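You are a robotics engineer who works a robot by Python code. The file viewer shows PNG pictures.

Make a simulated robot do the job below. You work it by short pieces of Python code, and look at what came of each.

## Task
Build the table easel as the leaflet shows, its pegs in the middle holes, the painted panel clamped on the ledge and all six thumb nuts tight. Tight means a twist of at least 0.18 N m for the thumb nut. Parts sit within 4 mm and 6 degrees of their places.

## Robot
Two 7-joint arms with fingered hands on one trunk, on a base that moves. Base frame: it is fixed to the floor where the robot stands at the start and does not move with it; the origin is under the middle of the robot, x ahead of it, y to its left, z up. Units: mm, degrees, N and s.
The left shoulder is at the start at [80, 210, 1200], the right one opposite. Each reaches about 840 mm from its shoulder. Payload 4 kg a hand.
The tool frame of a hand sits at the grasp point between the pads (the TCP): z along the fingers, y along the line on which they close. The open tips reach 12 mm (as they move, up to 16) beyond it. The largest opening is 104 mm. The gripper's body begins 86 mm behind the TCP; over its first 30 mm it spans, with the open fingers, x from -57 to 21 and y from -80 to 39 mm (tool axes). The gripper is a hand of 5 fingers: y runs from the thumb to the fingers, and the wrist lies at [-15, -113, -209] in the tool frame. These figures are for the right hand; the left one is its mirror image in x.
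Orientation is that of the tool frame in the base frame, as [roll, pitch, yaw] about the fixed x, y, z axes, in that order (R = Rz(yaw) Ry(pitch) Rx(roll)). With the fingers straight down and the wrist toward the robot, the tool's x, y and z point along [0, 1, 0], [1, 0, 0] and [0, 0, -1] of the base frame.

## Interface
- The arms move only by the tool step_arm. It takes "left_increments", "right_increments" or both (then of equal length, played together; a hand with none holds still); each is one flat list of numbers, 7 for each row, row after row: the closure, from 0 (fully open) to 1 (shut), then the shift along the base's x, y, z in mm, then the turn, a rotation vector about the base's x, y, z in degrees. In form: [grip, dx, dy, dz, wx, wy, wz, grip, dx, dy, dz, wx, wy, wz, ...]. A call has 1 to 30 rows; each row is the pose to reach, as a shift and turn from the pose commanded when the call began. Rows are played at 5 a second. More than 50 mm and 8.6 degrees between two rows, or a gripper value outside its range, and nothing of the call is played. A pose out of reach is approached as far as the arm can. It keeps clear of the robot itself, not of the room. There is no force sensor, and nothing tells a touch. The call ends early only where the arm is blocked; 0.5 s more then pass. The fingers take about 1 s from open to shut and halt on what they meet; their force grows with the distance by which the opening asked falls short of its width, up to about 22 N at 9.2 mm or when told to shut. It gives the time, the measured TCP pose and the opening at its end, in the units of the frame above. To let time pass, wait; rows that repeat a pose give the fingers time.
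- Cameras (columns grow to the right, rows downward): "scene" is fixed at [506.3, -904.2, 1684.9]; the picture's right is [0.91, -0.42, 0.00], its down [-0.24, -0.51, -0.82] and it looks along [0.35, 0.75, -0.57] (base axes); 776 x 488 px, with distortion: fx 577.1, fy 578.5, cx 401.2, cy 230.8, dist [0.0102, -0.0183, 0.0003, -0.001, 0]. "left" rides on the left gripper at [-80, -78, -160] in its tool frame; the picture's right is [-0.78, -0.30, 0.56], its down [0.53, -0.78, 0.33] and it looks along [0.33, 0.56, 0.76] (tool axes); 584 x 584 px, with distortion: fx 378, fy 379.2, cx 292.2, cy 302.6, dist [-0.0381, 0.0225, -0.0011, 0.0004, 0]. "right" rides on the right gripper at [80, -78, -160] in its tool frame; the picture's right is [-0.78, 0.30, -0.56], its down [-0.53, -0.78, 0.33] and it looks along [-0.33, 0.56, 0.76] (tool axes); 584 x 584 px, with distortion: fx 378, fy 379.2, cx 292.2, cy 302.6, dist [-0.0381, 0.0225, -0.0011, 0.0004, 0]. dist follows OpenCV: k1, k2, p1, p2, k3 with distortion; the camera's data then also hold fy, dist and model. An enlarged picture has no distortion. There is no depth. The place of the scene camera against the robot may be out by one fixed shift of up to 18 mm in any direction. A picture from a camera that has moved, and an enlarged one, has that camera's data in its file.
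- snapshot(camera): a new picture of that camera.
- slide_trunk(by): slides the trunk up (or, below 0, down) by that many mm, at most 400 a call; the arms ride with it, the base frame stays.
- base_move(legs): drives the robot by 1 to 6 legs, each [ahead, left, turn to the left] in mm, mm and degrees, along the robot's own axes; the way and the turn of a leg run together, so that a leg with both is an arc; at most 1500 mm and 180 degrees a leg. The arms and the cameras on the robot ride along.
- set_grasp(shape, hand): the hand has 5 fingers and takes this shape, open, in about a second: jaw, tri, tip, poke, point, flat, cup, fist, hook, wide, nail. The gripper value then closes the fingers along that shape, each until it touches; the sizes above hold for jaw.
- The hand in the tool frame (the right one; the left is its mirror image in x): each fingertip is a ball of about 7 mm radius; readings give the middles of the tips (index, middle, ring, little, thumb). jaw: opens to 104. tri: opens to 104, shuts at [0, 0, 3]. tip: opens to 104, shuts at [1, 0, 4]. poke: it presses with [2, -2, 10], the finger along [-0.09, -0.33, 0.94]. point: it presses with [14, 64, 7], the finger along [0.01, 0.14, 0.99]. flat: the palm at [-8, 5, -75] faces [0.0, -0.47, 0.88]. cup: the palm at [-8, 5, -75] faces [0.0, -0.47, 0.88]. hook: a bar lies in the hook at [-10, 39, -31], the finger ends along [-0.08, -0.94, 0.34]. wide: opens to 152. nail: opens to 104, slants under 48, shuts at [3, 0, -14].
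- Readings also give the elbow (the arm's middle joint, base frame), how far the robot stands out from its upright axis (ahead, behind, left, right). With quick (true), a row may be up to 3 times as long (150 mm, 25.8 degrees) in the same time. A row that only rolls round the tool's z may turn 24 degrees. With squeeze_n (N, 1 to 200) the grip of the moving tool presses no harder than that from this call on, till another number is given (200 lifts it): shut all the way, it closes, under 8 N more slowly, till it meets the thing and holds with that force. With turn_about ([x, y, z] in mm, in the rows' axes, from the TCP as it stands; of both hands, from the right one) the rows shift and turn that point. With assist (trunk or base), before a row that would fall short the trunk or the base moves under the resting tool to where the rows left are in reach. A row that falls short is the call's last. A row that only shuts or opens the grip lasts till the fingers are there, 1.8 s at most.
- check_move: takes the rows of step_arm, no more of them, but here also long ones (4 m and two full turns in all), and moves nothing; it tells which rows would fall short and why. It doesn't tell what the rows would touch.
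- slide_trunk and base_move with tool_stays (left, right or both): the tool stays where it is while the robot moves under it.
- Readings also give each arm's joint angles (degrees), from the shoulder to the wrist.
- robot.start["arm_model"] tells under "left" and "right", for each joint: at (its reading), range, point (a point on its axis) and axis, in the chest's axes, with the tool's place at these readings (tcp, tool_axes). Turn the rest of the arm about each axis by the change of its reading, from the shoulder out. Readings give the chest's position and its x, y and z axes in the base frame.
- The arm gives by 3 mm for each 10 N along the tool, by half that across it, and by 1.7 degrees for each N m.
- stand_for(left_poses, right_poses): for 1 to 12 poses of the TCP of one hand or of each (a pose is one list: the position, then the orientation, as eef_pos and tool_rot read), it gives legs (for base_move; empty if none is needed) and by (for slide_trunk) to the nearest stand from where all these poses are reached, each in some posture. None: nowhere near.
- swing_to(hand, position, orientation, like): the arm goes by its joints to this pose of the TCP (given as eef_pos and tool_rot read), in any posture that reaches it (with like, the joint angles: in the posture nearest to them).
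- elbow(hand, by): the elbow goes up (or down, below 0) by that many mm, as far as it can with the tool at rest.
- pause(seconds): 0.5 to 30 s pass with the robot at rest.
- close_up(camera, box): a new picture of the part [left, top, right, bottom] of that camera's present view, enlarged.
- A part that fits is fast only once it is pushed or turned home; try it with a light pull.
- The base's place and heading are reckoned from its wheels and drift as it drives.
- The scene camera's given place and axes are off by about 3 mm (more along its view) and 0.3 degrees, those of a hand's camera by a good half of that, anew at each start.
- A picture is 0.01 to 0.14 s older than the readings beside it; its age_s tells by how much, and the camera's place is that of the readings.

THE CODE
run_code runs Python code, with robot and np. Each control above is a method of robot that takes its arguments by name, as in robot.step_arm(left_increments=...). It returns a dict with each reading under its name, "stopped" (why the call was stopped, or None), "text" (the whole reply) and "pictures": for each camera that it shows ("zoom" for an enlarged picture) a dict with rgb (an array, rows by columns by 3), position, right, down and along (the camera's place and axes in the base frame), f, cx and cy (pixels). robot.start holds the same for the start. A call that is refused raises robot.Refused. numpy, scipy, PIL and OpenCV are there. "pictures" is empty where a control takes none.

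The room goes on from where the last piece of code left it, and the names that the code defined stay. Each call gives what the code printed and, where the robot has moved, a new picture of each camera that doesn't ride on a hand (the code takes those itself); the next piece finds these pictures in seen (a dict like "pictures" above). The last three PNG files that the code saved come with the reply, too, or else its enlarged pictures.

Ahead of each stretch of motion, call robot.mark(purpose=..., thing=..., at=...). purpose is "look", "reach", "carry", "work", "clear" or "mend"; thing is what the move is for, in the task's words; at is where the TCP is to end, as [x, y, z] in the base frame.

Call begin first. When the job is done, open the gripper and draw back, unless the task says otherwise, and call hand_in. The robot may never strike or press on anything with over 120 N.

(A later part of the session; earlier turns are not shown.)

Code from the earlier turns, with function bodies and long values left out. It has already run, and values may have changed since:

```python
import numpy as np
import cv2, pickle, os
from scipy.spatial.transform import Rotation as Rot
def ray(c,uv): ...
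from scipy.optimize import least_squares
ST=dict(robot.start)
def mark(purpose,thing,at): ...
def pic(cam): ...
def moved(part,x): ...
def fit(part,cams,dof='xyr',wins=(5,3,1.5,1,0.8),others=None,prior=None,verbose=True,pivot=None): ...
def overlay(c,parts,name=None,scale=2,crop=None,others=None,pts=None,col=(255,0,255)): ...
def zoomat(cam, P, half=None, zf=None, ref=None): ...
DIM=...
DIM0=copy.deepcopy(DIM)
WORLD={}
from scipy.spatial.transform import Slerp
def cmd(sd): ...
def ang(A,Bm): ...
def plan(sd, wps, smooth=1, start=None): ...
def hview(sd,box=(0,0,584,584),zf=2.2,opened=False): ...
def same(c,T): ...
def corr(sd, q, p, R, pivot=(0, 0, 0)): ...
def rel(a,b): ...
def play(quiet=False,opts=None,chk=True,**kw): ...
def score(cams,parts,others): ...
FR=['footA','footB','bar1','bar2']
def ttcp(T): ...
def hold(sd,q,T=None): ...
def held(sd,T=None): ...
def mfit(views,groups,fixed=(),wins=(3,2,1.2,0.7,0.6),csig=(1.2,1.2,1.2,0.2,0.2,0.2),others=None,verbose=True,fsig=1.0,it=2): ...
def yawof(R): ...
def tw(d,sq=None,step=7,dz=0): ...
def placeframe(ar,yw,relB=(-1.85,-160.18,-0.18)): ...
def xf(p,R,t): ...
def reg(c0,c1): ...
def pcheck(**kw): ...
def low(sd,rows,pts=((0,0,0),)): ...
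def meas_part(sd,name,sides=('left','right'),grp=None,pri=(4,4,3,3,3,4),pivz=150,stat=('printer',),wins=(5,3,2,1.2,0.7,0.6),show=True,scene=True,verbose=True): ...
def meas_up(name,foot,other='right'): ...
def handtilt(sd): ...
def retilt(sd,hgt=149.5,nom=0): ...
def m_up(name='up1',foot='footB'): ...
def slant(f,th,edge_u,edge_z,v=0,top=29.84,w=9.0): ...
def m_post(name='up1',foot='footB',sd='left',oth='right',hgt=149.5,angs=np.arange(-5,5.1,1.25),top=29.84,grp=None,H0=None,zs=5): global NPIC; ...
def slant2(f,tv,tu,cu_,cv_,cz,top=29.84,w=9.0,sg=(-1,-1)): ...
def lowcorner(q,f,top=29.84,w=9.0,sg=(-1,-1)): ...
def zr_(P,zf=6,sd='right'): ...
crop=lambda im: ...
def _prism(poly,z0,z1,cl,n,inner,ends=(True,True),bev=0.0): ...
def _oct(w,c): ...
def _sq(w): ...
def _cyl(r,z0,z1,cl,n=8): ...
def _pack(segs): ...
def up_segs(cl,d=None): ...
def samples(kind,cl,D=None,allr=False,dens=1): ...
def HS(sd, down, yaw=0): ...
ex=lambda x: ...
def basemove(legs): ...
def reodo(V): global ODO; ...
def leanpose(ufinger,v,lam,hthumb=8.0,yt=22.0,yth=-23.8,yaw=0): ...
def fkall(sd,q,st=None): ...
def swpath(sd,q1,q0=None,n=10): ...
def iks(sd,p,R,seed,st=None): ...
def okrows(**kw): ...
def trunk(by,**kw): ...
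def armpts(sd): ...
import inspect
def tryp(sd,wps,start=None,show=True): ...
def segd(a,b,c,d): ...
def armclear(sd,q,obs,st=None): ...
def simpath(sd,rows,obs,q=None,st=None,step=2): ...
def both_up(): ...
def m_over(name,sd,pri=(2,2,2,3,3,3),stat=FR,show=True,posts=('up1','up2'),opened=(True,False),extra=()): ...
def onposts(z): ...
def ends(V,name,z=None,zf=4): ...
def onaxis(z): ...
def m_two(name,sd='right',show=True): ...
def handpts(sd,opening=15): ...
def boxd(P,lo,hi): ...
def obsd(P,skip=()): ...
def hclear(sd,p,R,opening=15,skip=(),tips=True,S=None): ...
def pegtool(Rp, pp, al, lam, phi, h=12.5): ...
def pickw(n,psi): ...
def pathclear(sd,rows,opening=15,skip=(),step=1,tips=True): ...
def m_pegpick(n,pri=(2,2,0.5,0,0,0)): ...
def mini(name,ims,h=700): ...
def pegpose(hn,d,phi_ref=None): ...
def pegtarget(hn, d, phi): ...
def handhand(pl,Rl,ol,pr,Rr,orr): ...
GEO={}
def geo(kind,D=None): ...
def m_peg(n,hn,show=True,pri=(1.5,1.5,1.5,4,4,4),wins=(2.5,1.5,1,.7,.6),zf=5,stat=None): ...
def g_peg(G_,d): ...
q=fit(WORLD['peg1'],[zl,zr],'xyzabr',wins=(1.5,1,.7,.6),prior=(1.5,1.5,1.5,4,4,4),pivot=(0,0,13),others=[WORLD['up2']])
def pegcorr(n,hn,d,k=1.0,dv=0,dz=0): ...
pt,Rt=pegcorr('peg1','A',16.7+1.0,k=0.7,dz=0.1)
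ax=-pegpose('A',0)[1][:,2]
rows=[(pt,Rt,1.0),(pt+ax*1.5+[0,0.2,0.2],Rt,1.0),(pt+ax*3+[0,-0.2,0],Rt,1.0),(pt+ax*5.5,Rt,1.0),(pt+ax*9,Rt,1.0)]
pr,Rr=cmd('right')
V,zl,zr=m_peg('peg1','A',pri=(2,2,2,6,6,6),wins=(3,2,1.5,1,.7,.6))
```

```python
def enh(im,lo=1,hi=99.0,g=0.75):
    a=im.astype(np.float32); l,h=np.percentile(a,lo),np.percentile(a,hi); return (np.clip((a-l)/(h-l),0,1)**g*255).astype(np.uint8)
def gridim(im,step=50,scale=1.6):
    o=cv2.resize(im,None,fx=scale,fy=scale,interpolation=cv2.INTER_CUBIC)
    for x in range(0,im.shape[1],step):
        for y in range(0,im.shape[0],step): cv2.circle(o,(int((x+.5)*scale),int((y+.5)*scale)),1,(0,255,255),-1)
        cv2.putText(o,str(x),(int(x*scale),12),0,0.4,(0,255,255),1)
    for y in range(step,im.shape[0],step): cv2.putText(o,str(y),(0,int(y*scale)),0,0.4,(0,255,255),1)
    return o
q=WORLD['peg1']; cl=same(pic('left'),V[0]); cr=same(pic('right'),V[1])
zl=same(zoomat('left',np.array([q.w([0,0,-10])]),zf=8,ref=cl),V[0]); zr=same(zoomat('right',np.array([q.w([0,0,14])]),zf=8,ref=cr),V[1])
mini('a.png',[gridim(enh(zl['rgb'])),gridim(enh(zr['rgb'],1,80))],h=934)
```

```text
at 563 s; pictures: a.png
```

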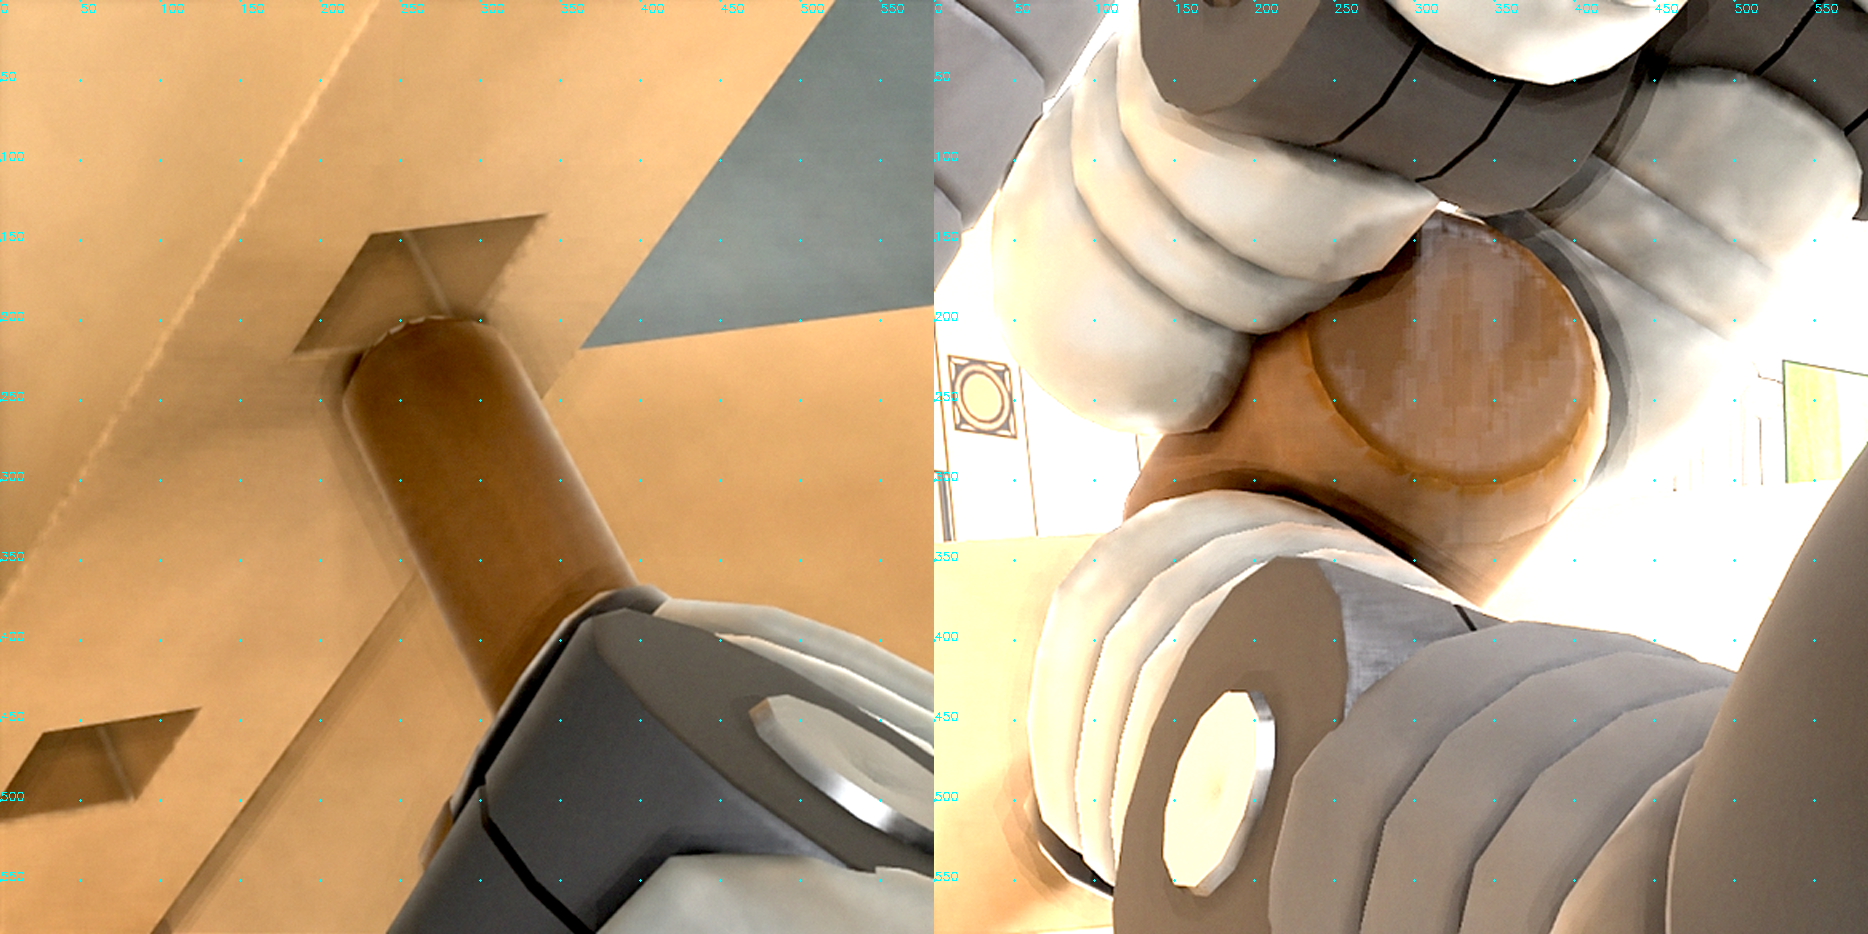

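```python
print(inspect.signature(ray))
def rays(c,pts):
    out=[]
    for u in pts:
        d=c['along']+c['right']*(u[0]-c['cx'])/c['f']+c['down']*(u[1]-c['cy'])/c['f']; out.append(d/np.linalg.norm(d))
    return np.array(out)
def pegman(q0,zl,zr,pinL,pinR,tipE,topE,headL,headR,free=False,sc_=1.6,off=934):
    cv_=lambda P,o=0:[((x-o)/sc_-.5+.5/sc_*0,y/sc_-.5) for x,y in P]
    d=DIM['peg']
    def res(x,full=False):
        q=moved(q0,np.r_[x[:3],x[3:6]]); q.p=q.p+q0.w([0,0,13])+x[:3]-q.w([0,0,13]); T,H,c_=d['T']+x[6],d['H']+x[7],d['c']+x[8]; out=[]
        def sil(c,P,r):
            o=(c['position']-q.p)@q.R; D=rays(c,P)@q.R; n=np.c_[-D[:,1],D[:,0]]; n/=np.linalg.norm(n,axis=1)[:,None]; return np.abs(n@o[:2])-r
        def ring(c,P,z,r):
            o=(c['position']-q.p)@q.R; D=rays(c,P)@q.R; X=o+D*((z-o[2])/D[:,2])[:,None]; return np.linalg.norm(X[:,:2],axis=1)-r
        def axial(c,P,z):
            o=(c['position']-q.p)@q.R; D=rays(c,P)@q.R; t=-(D[:,:2]@o[:2])/(D[:,:2]**2).sum(1); return o[2]+t*D[:,2]-z
        out+=[sil(zl,cv_(pinL+pinR),d['rp'])/0.06, axial(zl,cv_(tipE),-T+1.2)/0.2, ring(zr,cv_(topE,off),H,d['r']-c_)/0.08, sil(zr,cv_(headL+headR,off),d['r'])/0.08]
        out+=[x[:6]/[4,4,4,10,10,10],x[6:]/([.5,.8,.3] if free else [.01,.01,.01])]
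        return q if full else np.concatenate(out)
    s=least_squares(res,np.zeros(9)); print('x',s.x.round(2),'sd',np.sqrt(np.diag(np.linalg.inv(s.jac.T@s.jac))).round(2),'res',s.fun.round(1))
    return res(s.x,True)
def pegrep(q,hn):
    un='up2' if hn=='A' else 'up1'; hp,Rp=pegpose(hn,0)
    tip=(q.w([0,0,-DIM['peg']['T']])-hp)@WORLD[un].R; sh=(q.p-hp)@WORLD[un].R
    print('tip',tip.round(2),'shoulder',sh.round(2),'axis',np.degrees((-q.R[:,2]@WORLD[un].R)[1:]).round(1))
args=([(349,412),(420,570),(492,708)],[(520,365),(580,478),(634,580)],[(343,397),(505,340)],[(1309,330),(1340,420),(1400,468),(1470,487),(1540,465),(1588,400),(1590,345),(1555,280),(1500,235)],[(1130,495),(1160,437)],[(1495,595),(1545,535),(1590,478)])
for fr_ in(True,False):
    q=pegman(WORLD['peg1'],zl,zr,*args,free=fr_); pegrep(q,'A')
mini('a.png',[overlay(zl,[q,WORLD['up2']],scale=1.6),overlay(zr,[q,WORLD['up2']],scale=1.6)],h=930)
```

```text
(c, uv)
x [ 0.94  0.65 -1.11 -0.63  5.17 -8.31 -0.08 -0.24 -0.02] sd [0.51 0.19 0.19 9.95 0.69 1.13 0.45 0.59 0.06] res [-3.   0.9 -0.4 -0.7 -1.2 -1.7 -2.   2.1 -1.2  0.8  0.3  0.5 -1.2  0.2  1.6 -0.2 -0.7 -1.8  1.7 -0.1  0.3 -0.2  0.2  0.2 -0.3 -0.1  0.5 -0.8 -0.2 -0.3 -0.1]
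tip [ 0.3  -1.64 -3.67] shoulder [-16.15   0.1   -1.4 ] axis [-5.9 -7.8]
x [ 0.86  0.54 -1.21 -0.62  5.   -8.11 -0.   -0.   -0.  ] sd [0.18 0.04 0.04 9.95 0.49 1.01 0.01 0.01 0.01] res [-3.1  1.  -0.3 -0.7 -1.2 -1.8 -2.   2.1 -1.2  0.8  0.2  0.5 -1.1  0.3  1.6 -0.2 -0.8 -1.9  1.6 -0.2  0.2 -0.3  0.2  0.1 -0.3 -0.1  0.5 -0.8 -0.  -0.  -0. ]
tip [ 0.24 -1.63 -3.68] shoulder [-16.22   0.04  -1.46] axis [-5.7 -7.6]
at 563 s; pictures: a.png
```

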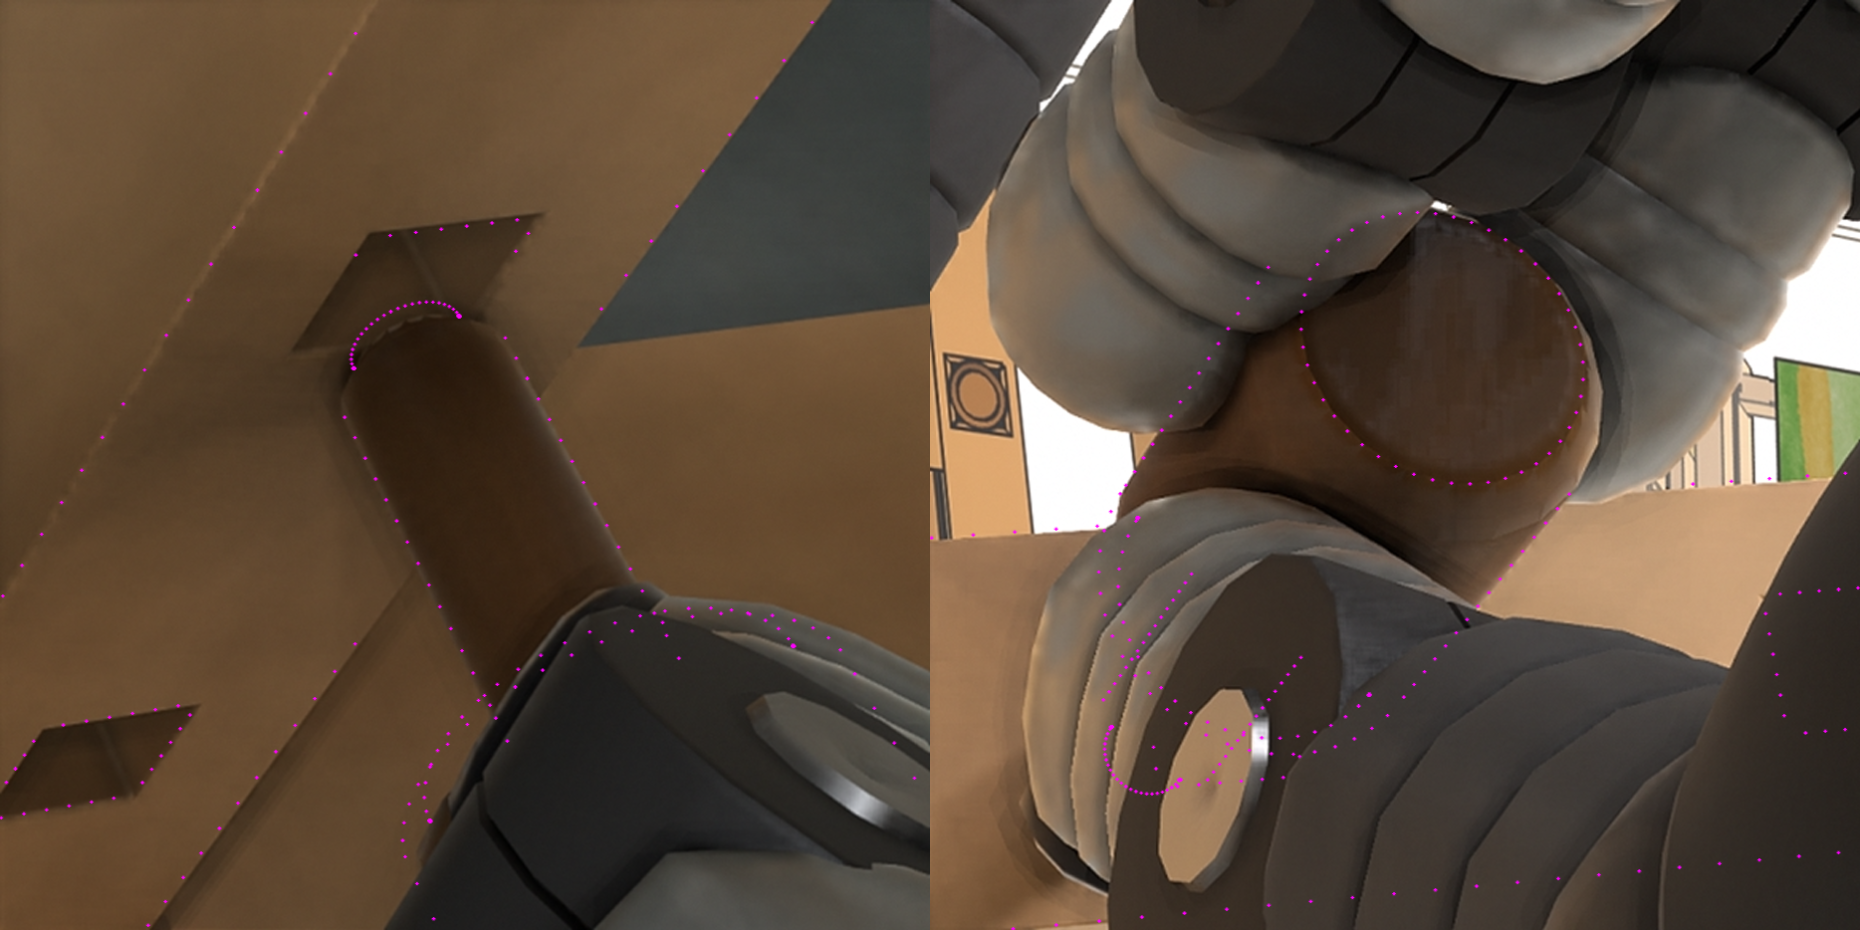

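```python
def g_peg(G_,d):
    A=lambda *a:np.array(a,float); Z=A(0,0,1); c=d['c']
    G_['cyl'].append((A(0,0,d['c0']),Z,d['r'],d['H']-c-d['c0'],()))
    G_['circ'].append((A(0,0,d['H']),Z,d['r']-c))
    G_['cyl'].append((A(0,0,-d['T']+0.9),Z,d['rp'],d['T']-1.9,()))
    G_['cyl'].append((A(0,0,-d['T']),Z,d['rp']-0.8,0.05,(0,)))
GEO['peg']=g_peg
for D_ in(DIM,DIM0): D_['peg'].update(T=16.3)
hold('right',q,V[1]); p,R=ttcp(V[1]); print('tips in peg',((np.array(ST['right_fingertips'])[[0,1,4]]@R.T+p-q.p)@q.R).round(1).tolist())
pt,Rt=pegcorr('peg1','A',16.3+1.6,k=1.0,dv=-0.2,dz=-0.2)
pr,Rr=cmd('right'); print(hclear('right',pt+ax*18,Rt,8,skip=('peg1',),tips=False),handhand(*cmd('left'),27,pt+ax*18,Rt,8),pt-pr,ang(Rr,Rt))
sl=Slerp([0,1],Rot.from_matrix([Rr,Rt]))
rows=[(pr-ax*1.5,Rr,1.0)]+[(pr-ax*1.5*(1-t)+(pt-pr)*t,sl(t).as_matrix(),1.0) for t in(.25,.55,.85,1)]
mark('carry','peg',pt)
play(right=rows); print(ST['right_fingertips'])
def v_peg(n,hn,stat=None):
    un='up2' if hn=='A' else 'up1'
    TL=hview('left',opened=True); TR=hview('right')
    V=mfit([TL,TR],[([un],(.2,.2,.3,.6,.6,.6),WORLD[un].w([0,0,13]))],fixed=stat or FR+['rail','nut2','nut3' if hn=='A' else 'nut1','up1' if hn=='A' else 'up2'],csig=(2,2,2,.25,.25,.25),wins=(4,2,1.2,.7,.6),verbose=False)
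    q=held('right',V[1]); cl=same(pic('left'),V[0]); cr=same(pic('right'),V[1])
    zl=same(zoomat('left',np.array([q.w([0,0,-10])]),zf=8,ref=cl),V[0]); zr=same(zoomat('right',np.array([q.w([0,0,14])]),zf=8,ref=cr),V[1])
    pegrep(q,hn); print('tcp off',(ttcp(V[1])[0]-cmd('right')[0]).round(1),'post',rel(WORLD['footA' if hn=='A' else 'footB'],WORLD[un]))
    mini('b.png',[overlay(zl,[q,WORLD[un]],scale=1.6),overlay(zr,[q,WORLD[un]],scale=1.6)],h=934)
    mini('a.png',[gridim(enh(zl['rgb'])),gridim(enh(zr['rgb'],1,80))],h=934)
    return V,zl,zr
V,zl,zr=v_peg('peg1','A')
```

```text
in hand [-6.14, 0.39, 16.96] [165.1, -12.8, 74.2] tcp [781.1, 340.6, 895.4] cmd off [0.9, -1.9, 0.3]
tips in peg [[5.6, 9.3, 17.8], [7.3, -10.0, 12.5], [-12.0, 4.6, 14.3]]
(19.6, 'table') 17.9 [-1.61 -2.13 -1.23] 9.534453849985605
right at [779.4, 340.0, 895.0] off [0.8, -0.4, 1.1] [-0.03, 0.08, 0.46] open 5.6 q [-46, 49, -116, 46, -43, -75, 77] t 564.9
[[8.0, 4.9, 3.0], [-8.7, 10.5, 4.6], [-25.7, -4.9, -65.7], [-37.0, -6.2, -70.1], [-1.4, -12.9, 3.1]]
tip [-2.29  0.03  0.17] shoulder [-18.59  -0.     0.25] axis [ 0.1 -0.3]
tcp off [-0.4 -1.6  0.6] post ([0.57, 0.0, 4.74], [-0.04, -0.02, -0.36])
at 565 s; pictures: scene, b.png, a.png
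```

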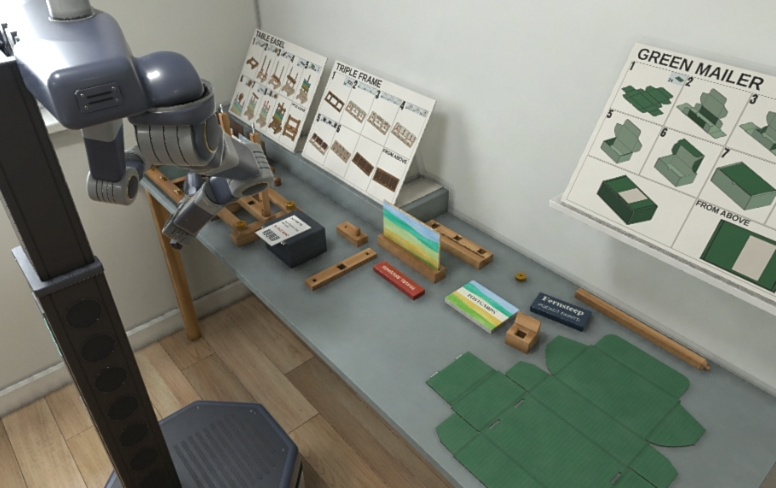

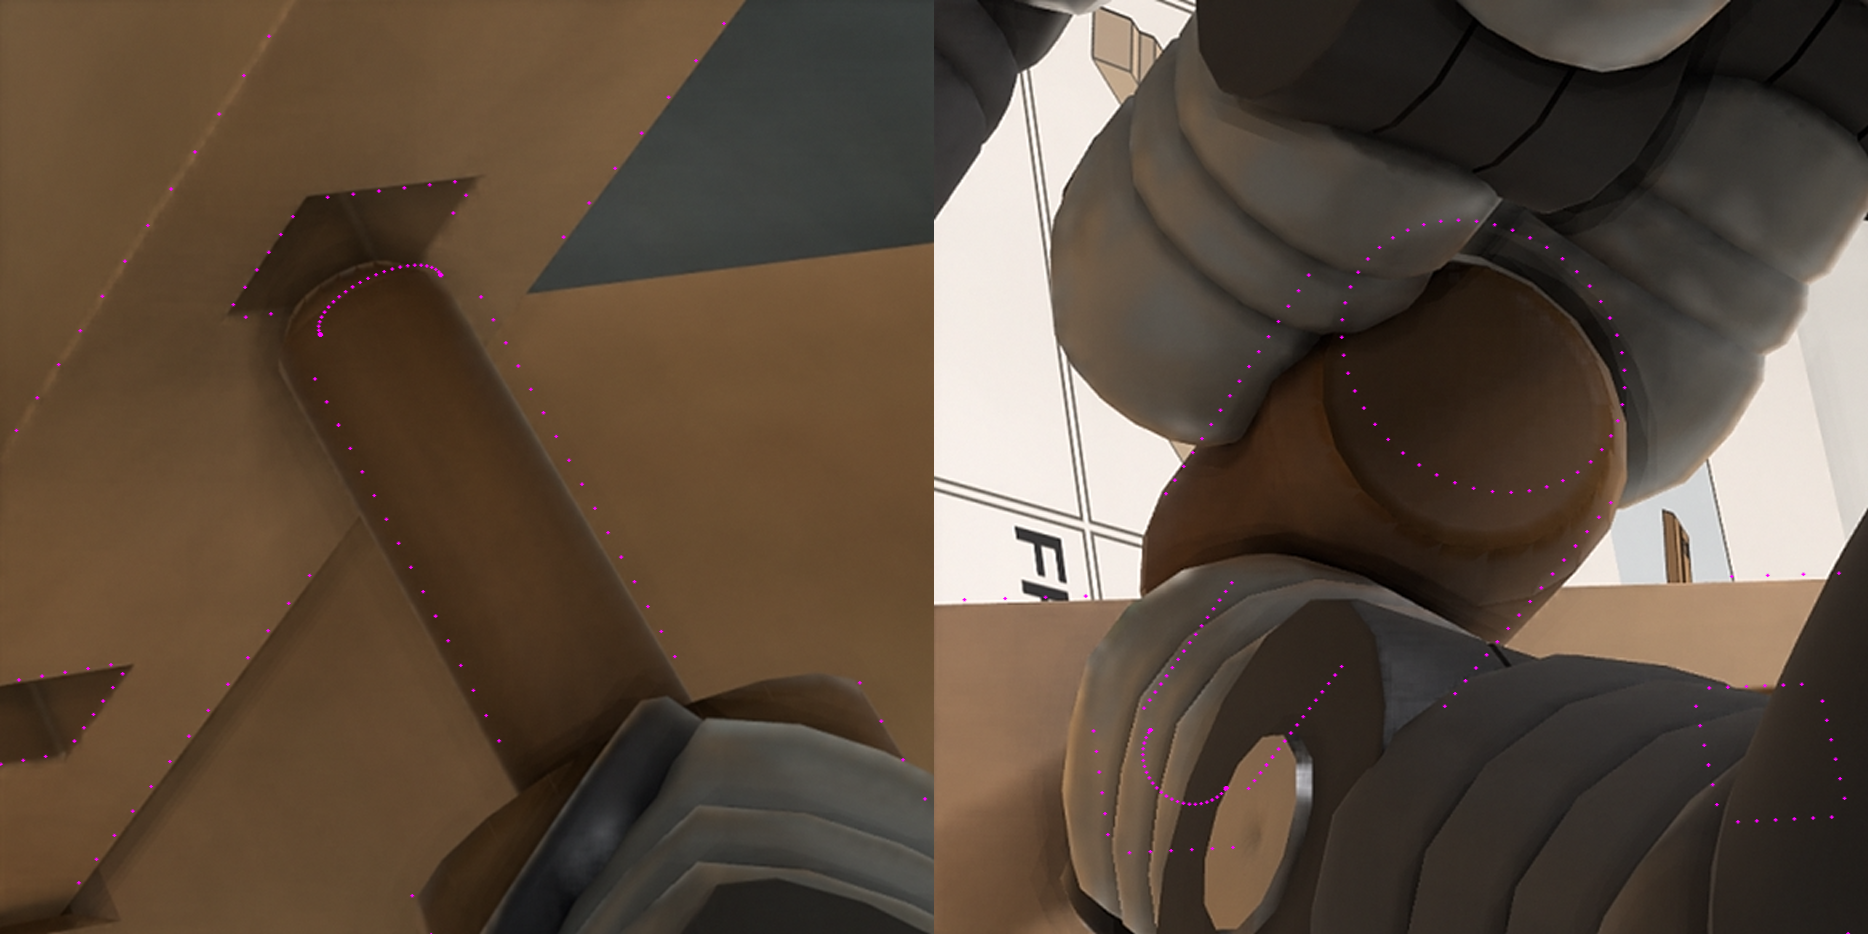

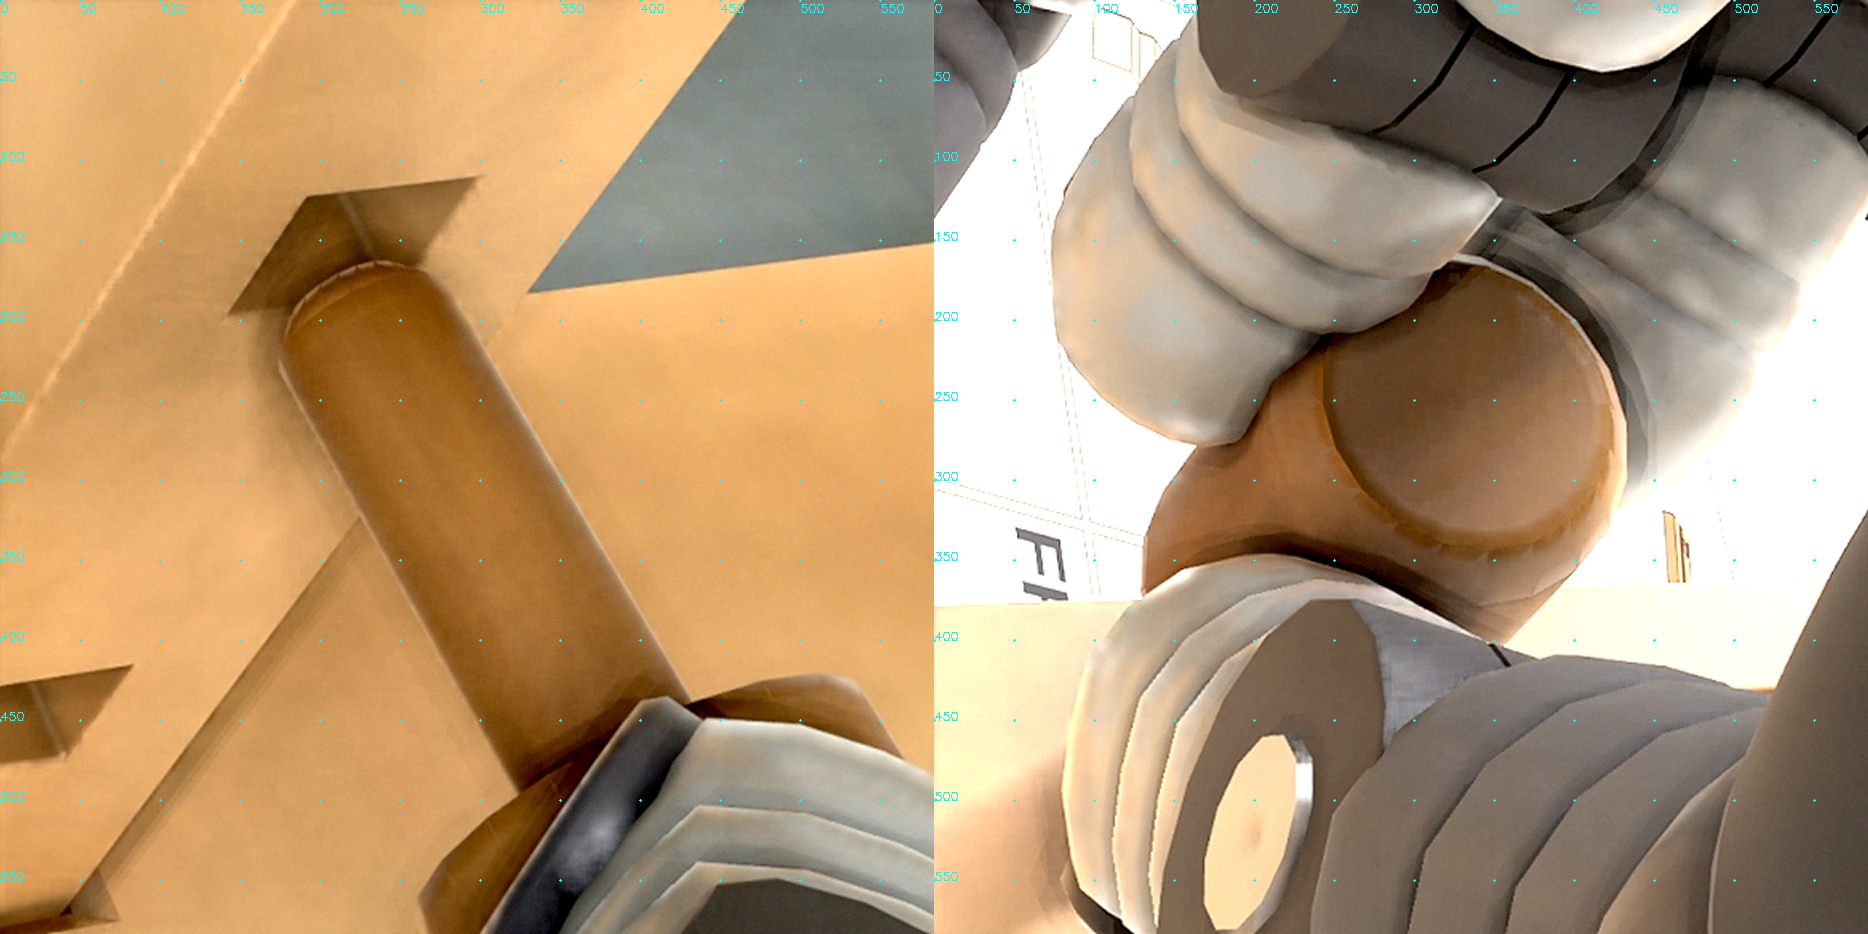

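```python
for D_ in(DIM,DIM0): D_['peg'].update(T=16.7)
args=([(289,387),(400,583),(517,788)],[(455,302),(570,497),(686,695)],[(279,362),(440,280)],[(1324,370),(1335,440),(1370,505),(1430,543),(1500,556),(1570,528),(1610,480),(1615,420),(1585,345),(1530,290)],[(1170,485),(1192,455)],[(1510,638),(1545,597),(1575,563)])
for fr_ in(True,False):
    q=pegman(WORLD['peg1'],zl,zr,*args,free=fr_); pegrep(q,'A')
for D_ in(DIM,DIM0): D_['peg'].update(T=16.3)
pegrep(q,'A')
q2=fit(q,[zl,zr],'xyzabr',wins=(.6,.5),prior=(1,1,1,3,3,3),pivot=(0,0,13),others=[WORLD['up2']]); pegrep(q2,'A')
mini('a.png',[overlay(zl,[q,WORLD['up2']],scale=1.6),overlay(zr,[q,WORLD['up2']],scale=1.6)],h=930)
hold('right',q,V[1])
```

```text
x [ 1.32 -0.5  -0.04  0.02  1.42  2.2  -0.57 -1.51 -0.34] sd [ 0.48  0.21  0.23 10.    0.7   0.63  0.46  0.62  0.06] res [ 0.1  0.3  0.   0.9  0.  -1.2 -0.3  0.8 -1.3 -1.8  1.8  0.5  0.5 -0.6  1.8  0.7 -0.8 -0.4 -0.7 -0.1  0.2 -1.6 -2.7  0.3 -0.1 -0.   0.   0.1  0.2 -1.1 -1.9
 -1.1]
tip [-0.6   0.68 -0.61] shoulder [-17.28   0.    -0.11] axis [ 2.3 -1.7]
x [ 0.15 -1.15 -0.6   0.01 -1.99  5.33 -0.   -0.   -0.01] sd [0.16 0.06 0.06 9.99 0.62 0.39 0.01 0.01 0.01] res [-1.  -0.1  0.5  1.1 -0.2 -1.7 -0.6  0.7  0.7 -1.5  0.9  0.1  1.5  1.9  4.1  1.9 -1.1 -0.7 -0.2  0.1 -1.  -3.  -4.3  0.  -0.3 -0.2  0.  -0.2  0.5 -0.  -0.
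 -1. ]
tip [-1.88  1.65  0.59] shoulder [-18.5    0.06   0.1 ] axis [5.4 1.7]
tip [-2.28  1.61  0.58] shoulder [-18.5    0.06   0.1 ] axis [5.4 1.7]
peg1 p=[796.56, 340.94, 895.87] yaw=94.41 zaxis=[-0.997, -0.076, -0.01] d [0.32, 0.05, 0.05, -0.08, 1.13, -0.77] sd [0.08, 0.06, 0.06, 2.99, 0.33, 0.25] [(37, 0.1), (48, 0.19)]
tip [-1.91  1.27  0.06] shoulder [-18.15  -0.07  -0.1 ] axis [4.7 0.6]
  in hand [-6.01, 0.36, 17.09] [164.1, -7.4, 72.7] tcp [778.3, 338.8, 894.5] cmd off [-0.4, -1.6, 0.6]
at 565 s; pictures: a.png
```

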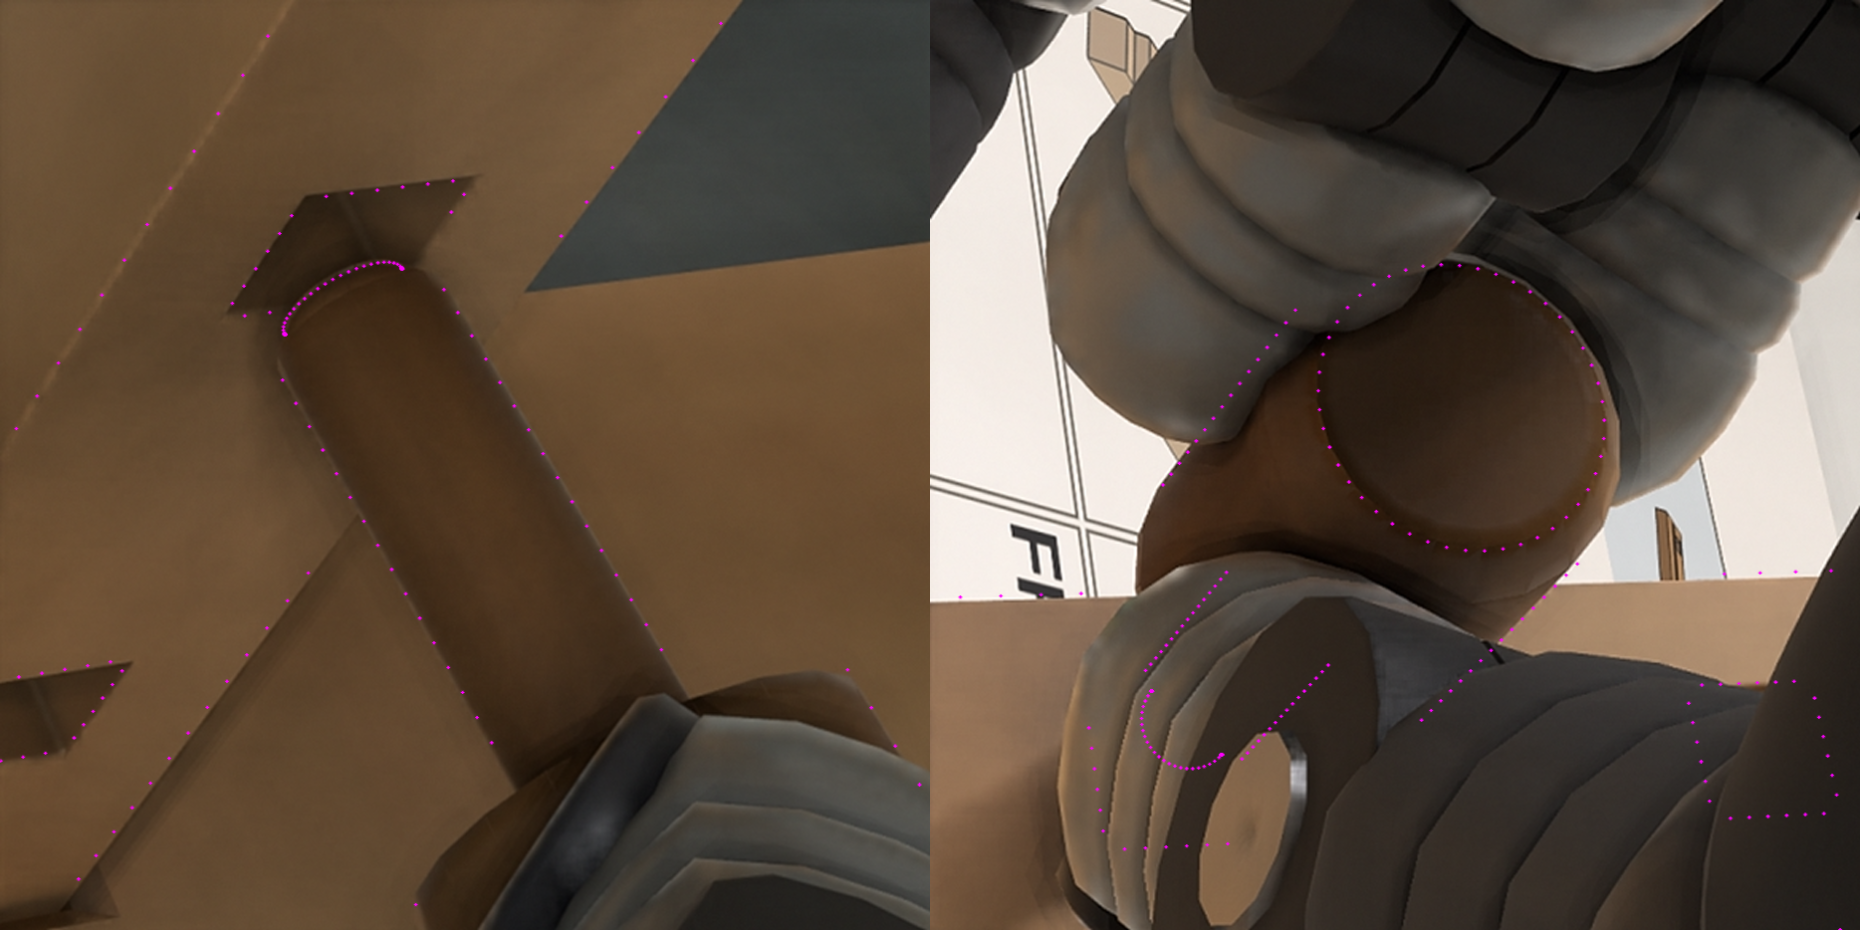

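```python
def pegman(q0,zl,zr,pinL,pinR,tipE,topE,headL,headR,shL=(),shR=(),hdL=(),free=False,sc_=1.6,off=934):
    cv_=lambda P,o=0:[((x-o+.5)/sc_-.5,(y+.5)/sc_-.5) for x,y in P]
    d=DIM['peg']
    def res(x,full=False):
        q=moved(q0,np.r_[x[:3],x[3:6]]); q.p=q.p+q0.w([0,0,13])+x[:3]-q.w([0,0,13]); T,H,c_,r=d['T']+x[6],d['H']+x[7],d['c']+x[8],d['r']+x[9]; out=[]
        def sil(c,P,r):
            o=(c['position']-q.p)@q.R; D=rays(c,P)@q.R; n=np.c_[-D[:,1],D[:,0]]; n/=np.linalg.norm(n,axis=1)[:,None]; return np.abs(n@o[:2])-r
        def ring(c,P,z,r):
            o=(c['position']-q.p)@q.R; D=rays(c,P)@q.R; X=o+D*((z-o[2])/D[:,2])[:,None]; return np.linalg.norm(X[:,:2],axis=1)-r
        def axial(c,P,z):
            o=(c['position']-q.p)@q.R; D=rays(c,P)@q.R; t=-(D[:,:2]@o[:2])/(D[:,:2]**2).sum(1); return o[2]+t*D[:,2]-z
        if len(pinL+pinR): out.append(sil(zl,cv_(pinL+pinR),d['rp'])/0.07)
        if len(tipE): out.append(axial(zl,cv_(tipE),-T+0.9)/0.2)
        out+=[ring(zr,cv_(topE,off),H,r-c_)/0.12, sil(zr,cv_(headL+headR,off),r)/0.08]
        if len(shL): out.append(axial(zl,cv_(shL),d['c0'])/0.25)
        if len(hdL): out.append(sil(zl,cv_(hdL),r)/0.1)
        if len(shR): out.append(ring(zr,cv_(shR,off),d['c0'],r)/0.12)
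        out+=[x[:6]/[4,4,4,10,10,10],x[6:]/([.5,.8,.3,.2] if free else [.01]*4)]
        return q if full else np.concatenate(out)
    s=least_squares(res,np.zeros(10)); print('x',s.x.round(2),'sd',np.sqrt(np.diag(np.linalg.inv(s.jac.T@s.jac))).round(2),'res',s.fun.round(1))
    return res(s.x,True),s.x
for D_ in(DIM,DIM0): D_['peg'].update(T=16.0,H=22.0,c=1.3,r=7.3,c0=1.2)
q,x=pegman(WORLD['peg1'],zl,zr,*args,shL=[(418,897),(858,684)],shR=[(1155,512),(1142,550),(1143,588)],hdL=[(424,915),(434,932),(875,712),(900,755)],free=True)
for D_ in(DIM,DIM0): D_['peg'].update(T=16.0+x[6],H=22.0+x[7],c=1.3+x[8],r=7.3+x[9])
print(DIM['peg']); pegrep(q,'A'); hold('right',q,V[1])
mini('a.png',[overlay(zl,[q,WORLD['up2']],scale=1.6),overlay(zr,[q,WORLD['up2']],scale=1.6)],h=930)
```

```text
x [-0.66  0.44  0.5  -0.13  2.15 -2.02  1.2  -0.69 -0.08  0.02] sd [0.15 0.15 0.16 9.97 1.03 0.66 0.24 0.54 0.07 0.03] res [-0.2  0.2  0.2  0.7 -0.2 -1.3 -1.1  0.1 -0.7 -1.4  0.8  0.1  0.5  0.2  1.7  0.6 -0.9 -0.7  0.4  0.9  1.1 -0.7 -1.9 -0.7  1.9 -0.2 -0.4  0.7  0.3 -0.1  0.4
 -0.6 -0.2  0.1  0.1 -0.   0.2 -0.2  2.4 -0.9 -0.3  0.1]
{'r': np.float64(7.32081657842403), 'H': np.float64(21.307655065748744), 'rp': 2.95, 'T': np.float64(17.197555959095016), 'c': np.float64(1.2176591880913243), 'c0': 1.2}
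tip [-1.95  1.07 -0.03] shoulder [-19.12   0.04   0.11] axis [ 3.4 -0.5]
  in hand [-5.83, 0.43, 16.5] [165.9, -9.6, 73.3] tcp [778.3, 338.8, 894.5] cmd off [-0.4, -1.6, 0.6]
at 565 s; pictures: a.png
```

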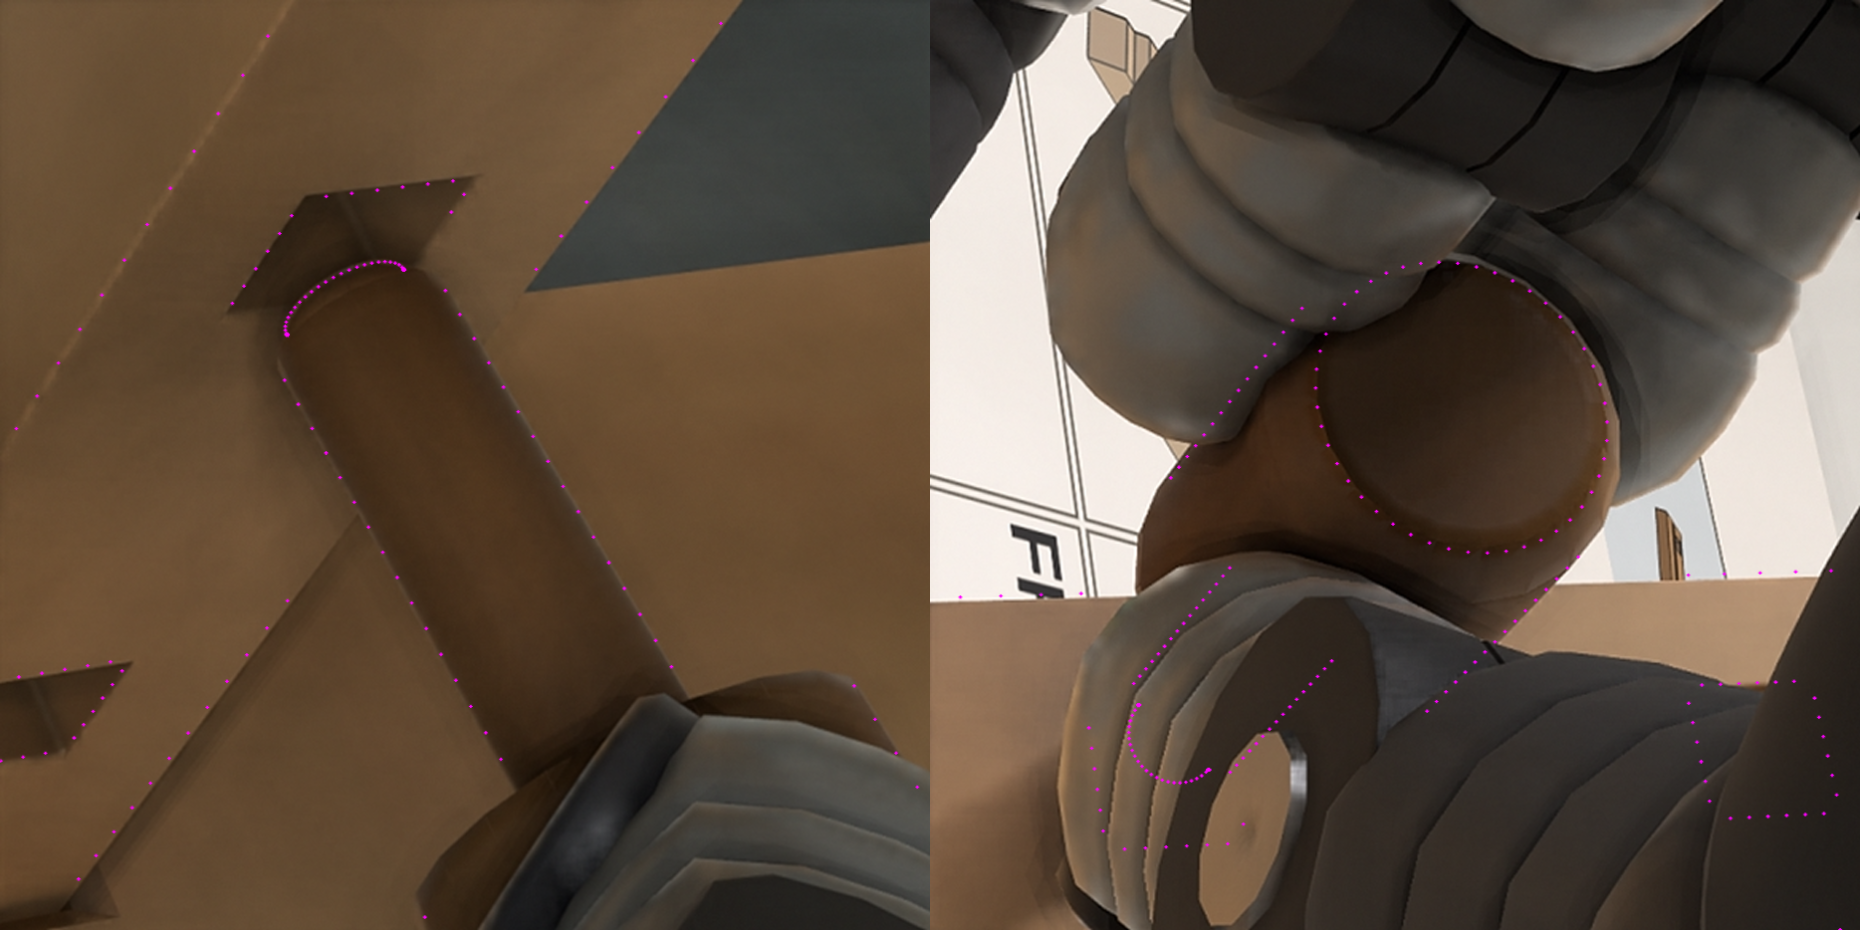

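```python
T_=DIM['peg']['T']
pt,Rt=pegcorr('peg1','A',T_+1.2,k=0.6,dv=0.1,dz=0.15)
mark('carry','peg',pt+ax*3.6)
rows=[(pt,Rt,1.0),(pt+ax*1.4,Rt,1.0),(pt+ax*2.1+[0,-0.5,0.2],Rt,1.0),(pt+ax*2.7+[0,0.5,0.2],Rt,1.0),(pt+ax*3.6,Rt,1.0)]
play(right=rows); print(ST['right_fingertips'])
V,zl,zr=v_peg('peg1','A')
```

```text
right at [784.0, 341.3, 895.2] off [1.0, 0.7, 1.3] [-0.02, 0.36, 0.33] open 5.6 q [-48, 48, -114, 44, -42, -75, 76] t 566.2
[[8.0, 4.9, 3.0], [-8.7, 10.5, 4.6], [-25.7, -4.9, -65.7], [-37.0, -6.2, -70.1], [-1.4, -12.9, 3.1]]
tip [ 2.3   0.33 -0.24] shoulder [-14.89  -0.09  -0.02] axis [ 1.4 -0.7]
tcp off [-0.8 -1.2  0.4] post ([0.57, 0.05, 4.75], [-0.1, -0.2, -0.33])
at 566 s; pictures: scene, b.png, a.png
```

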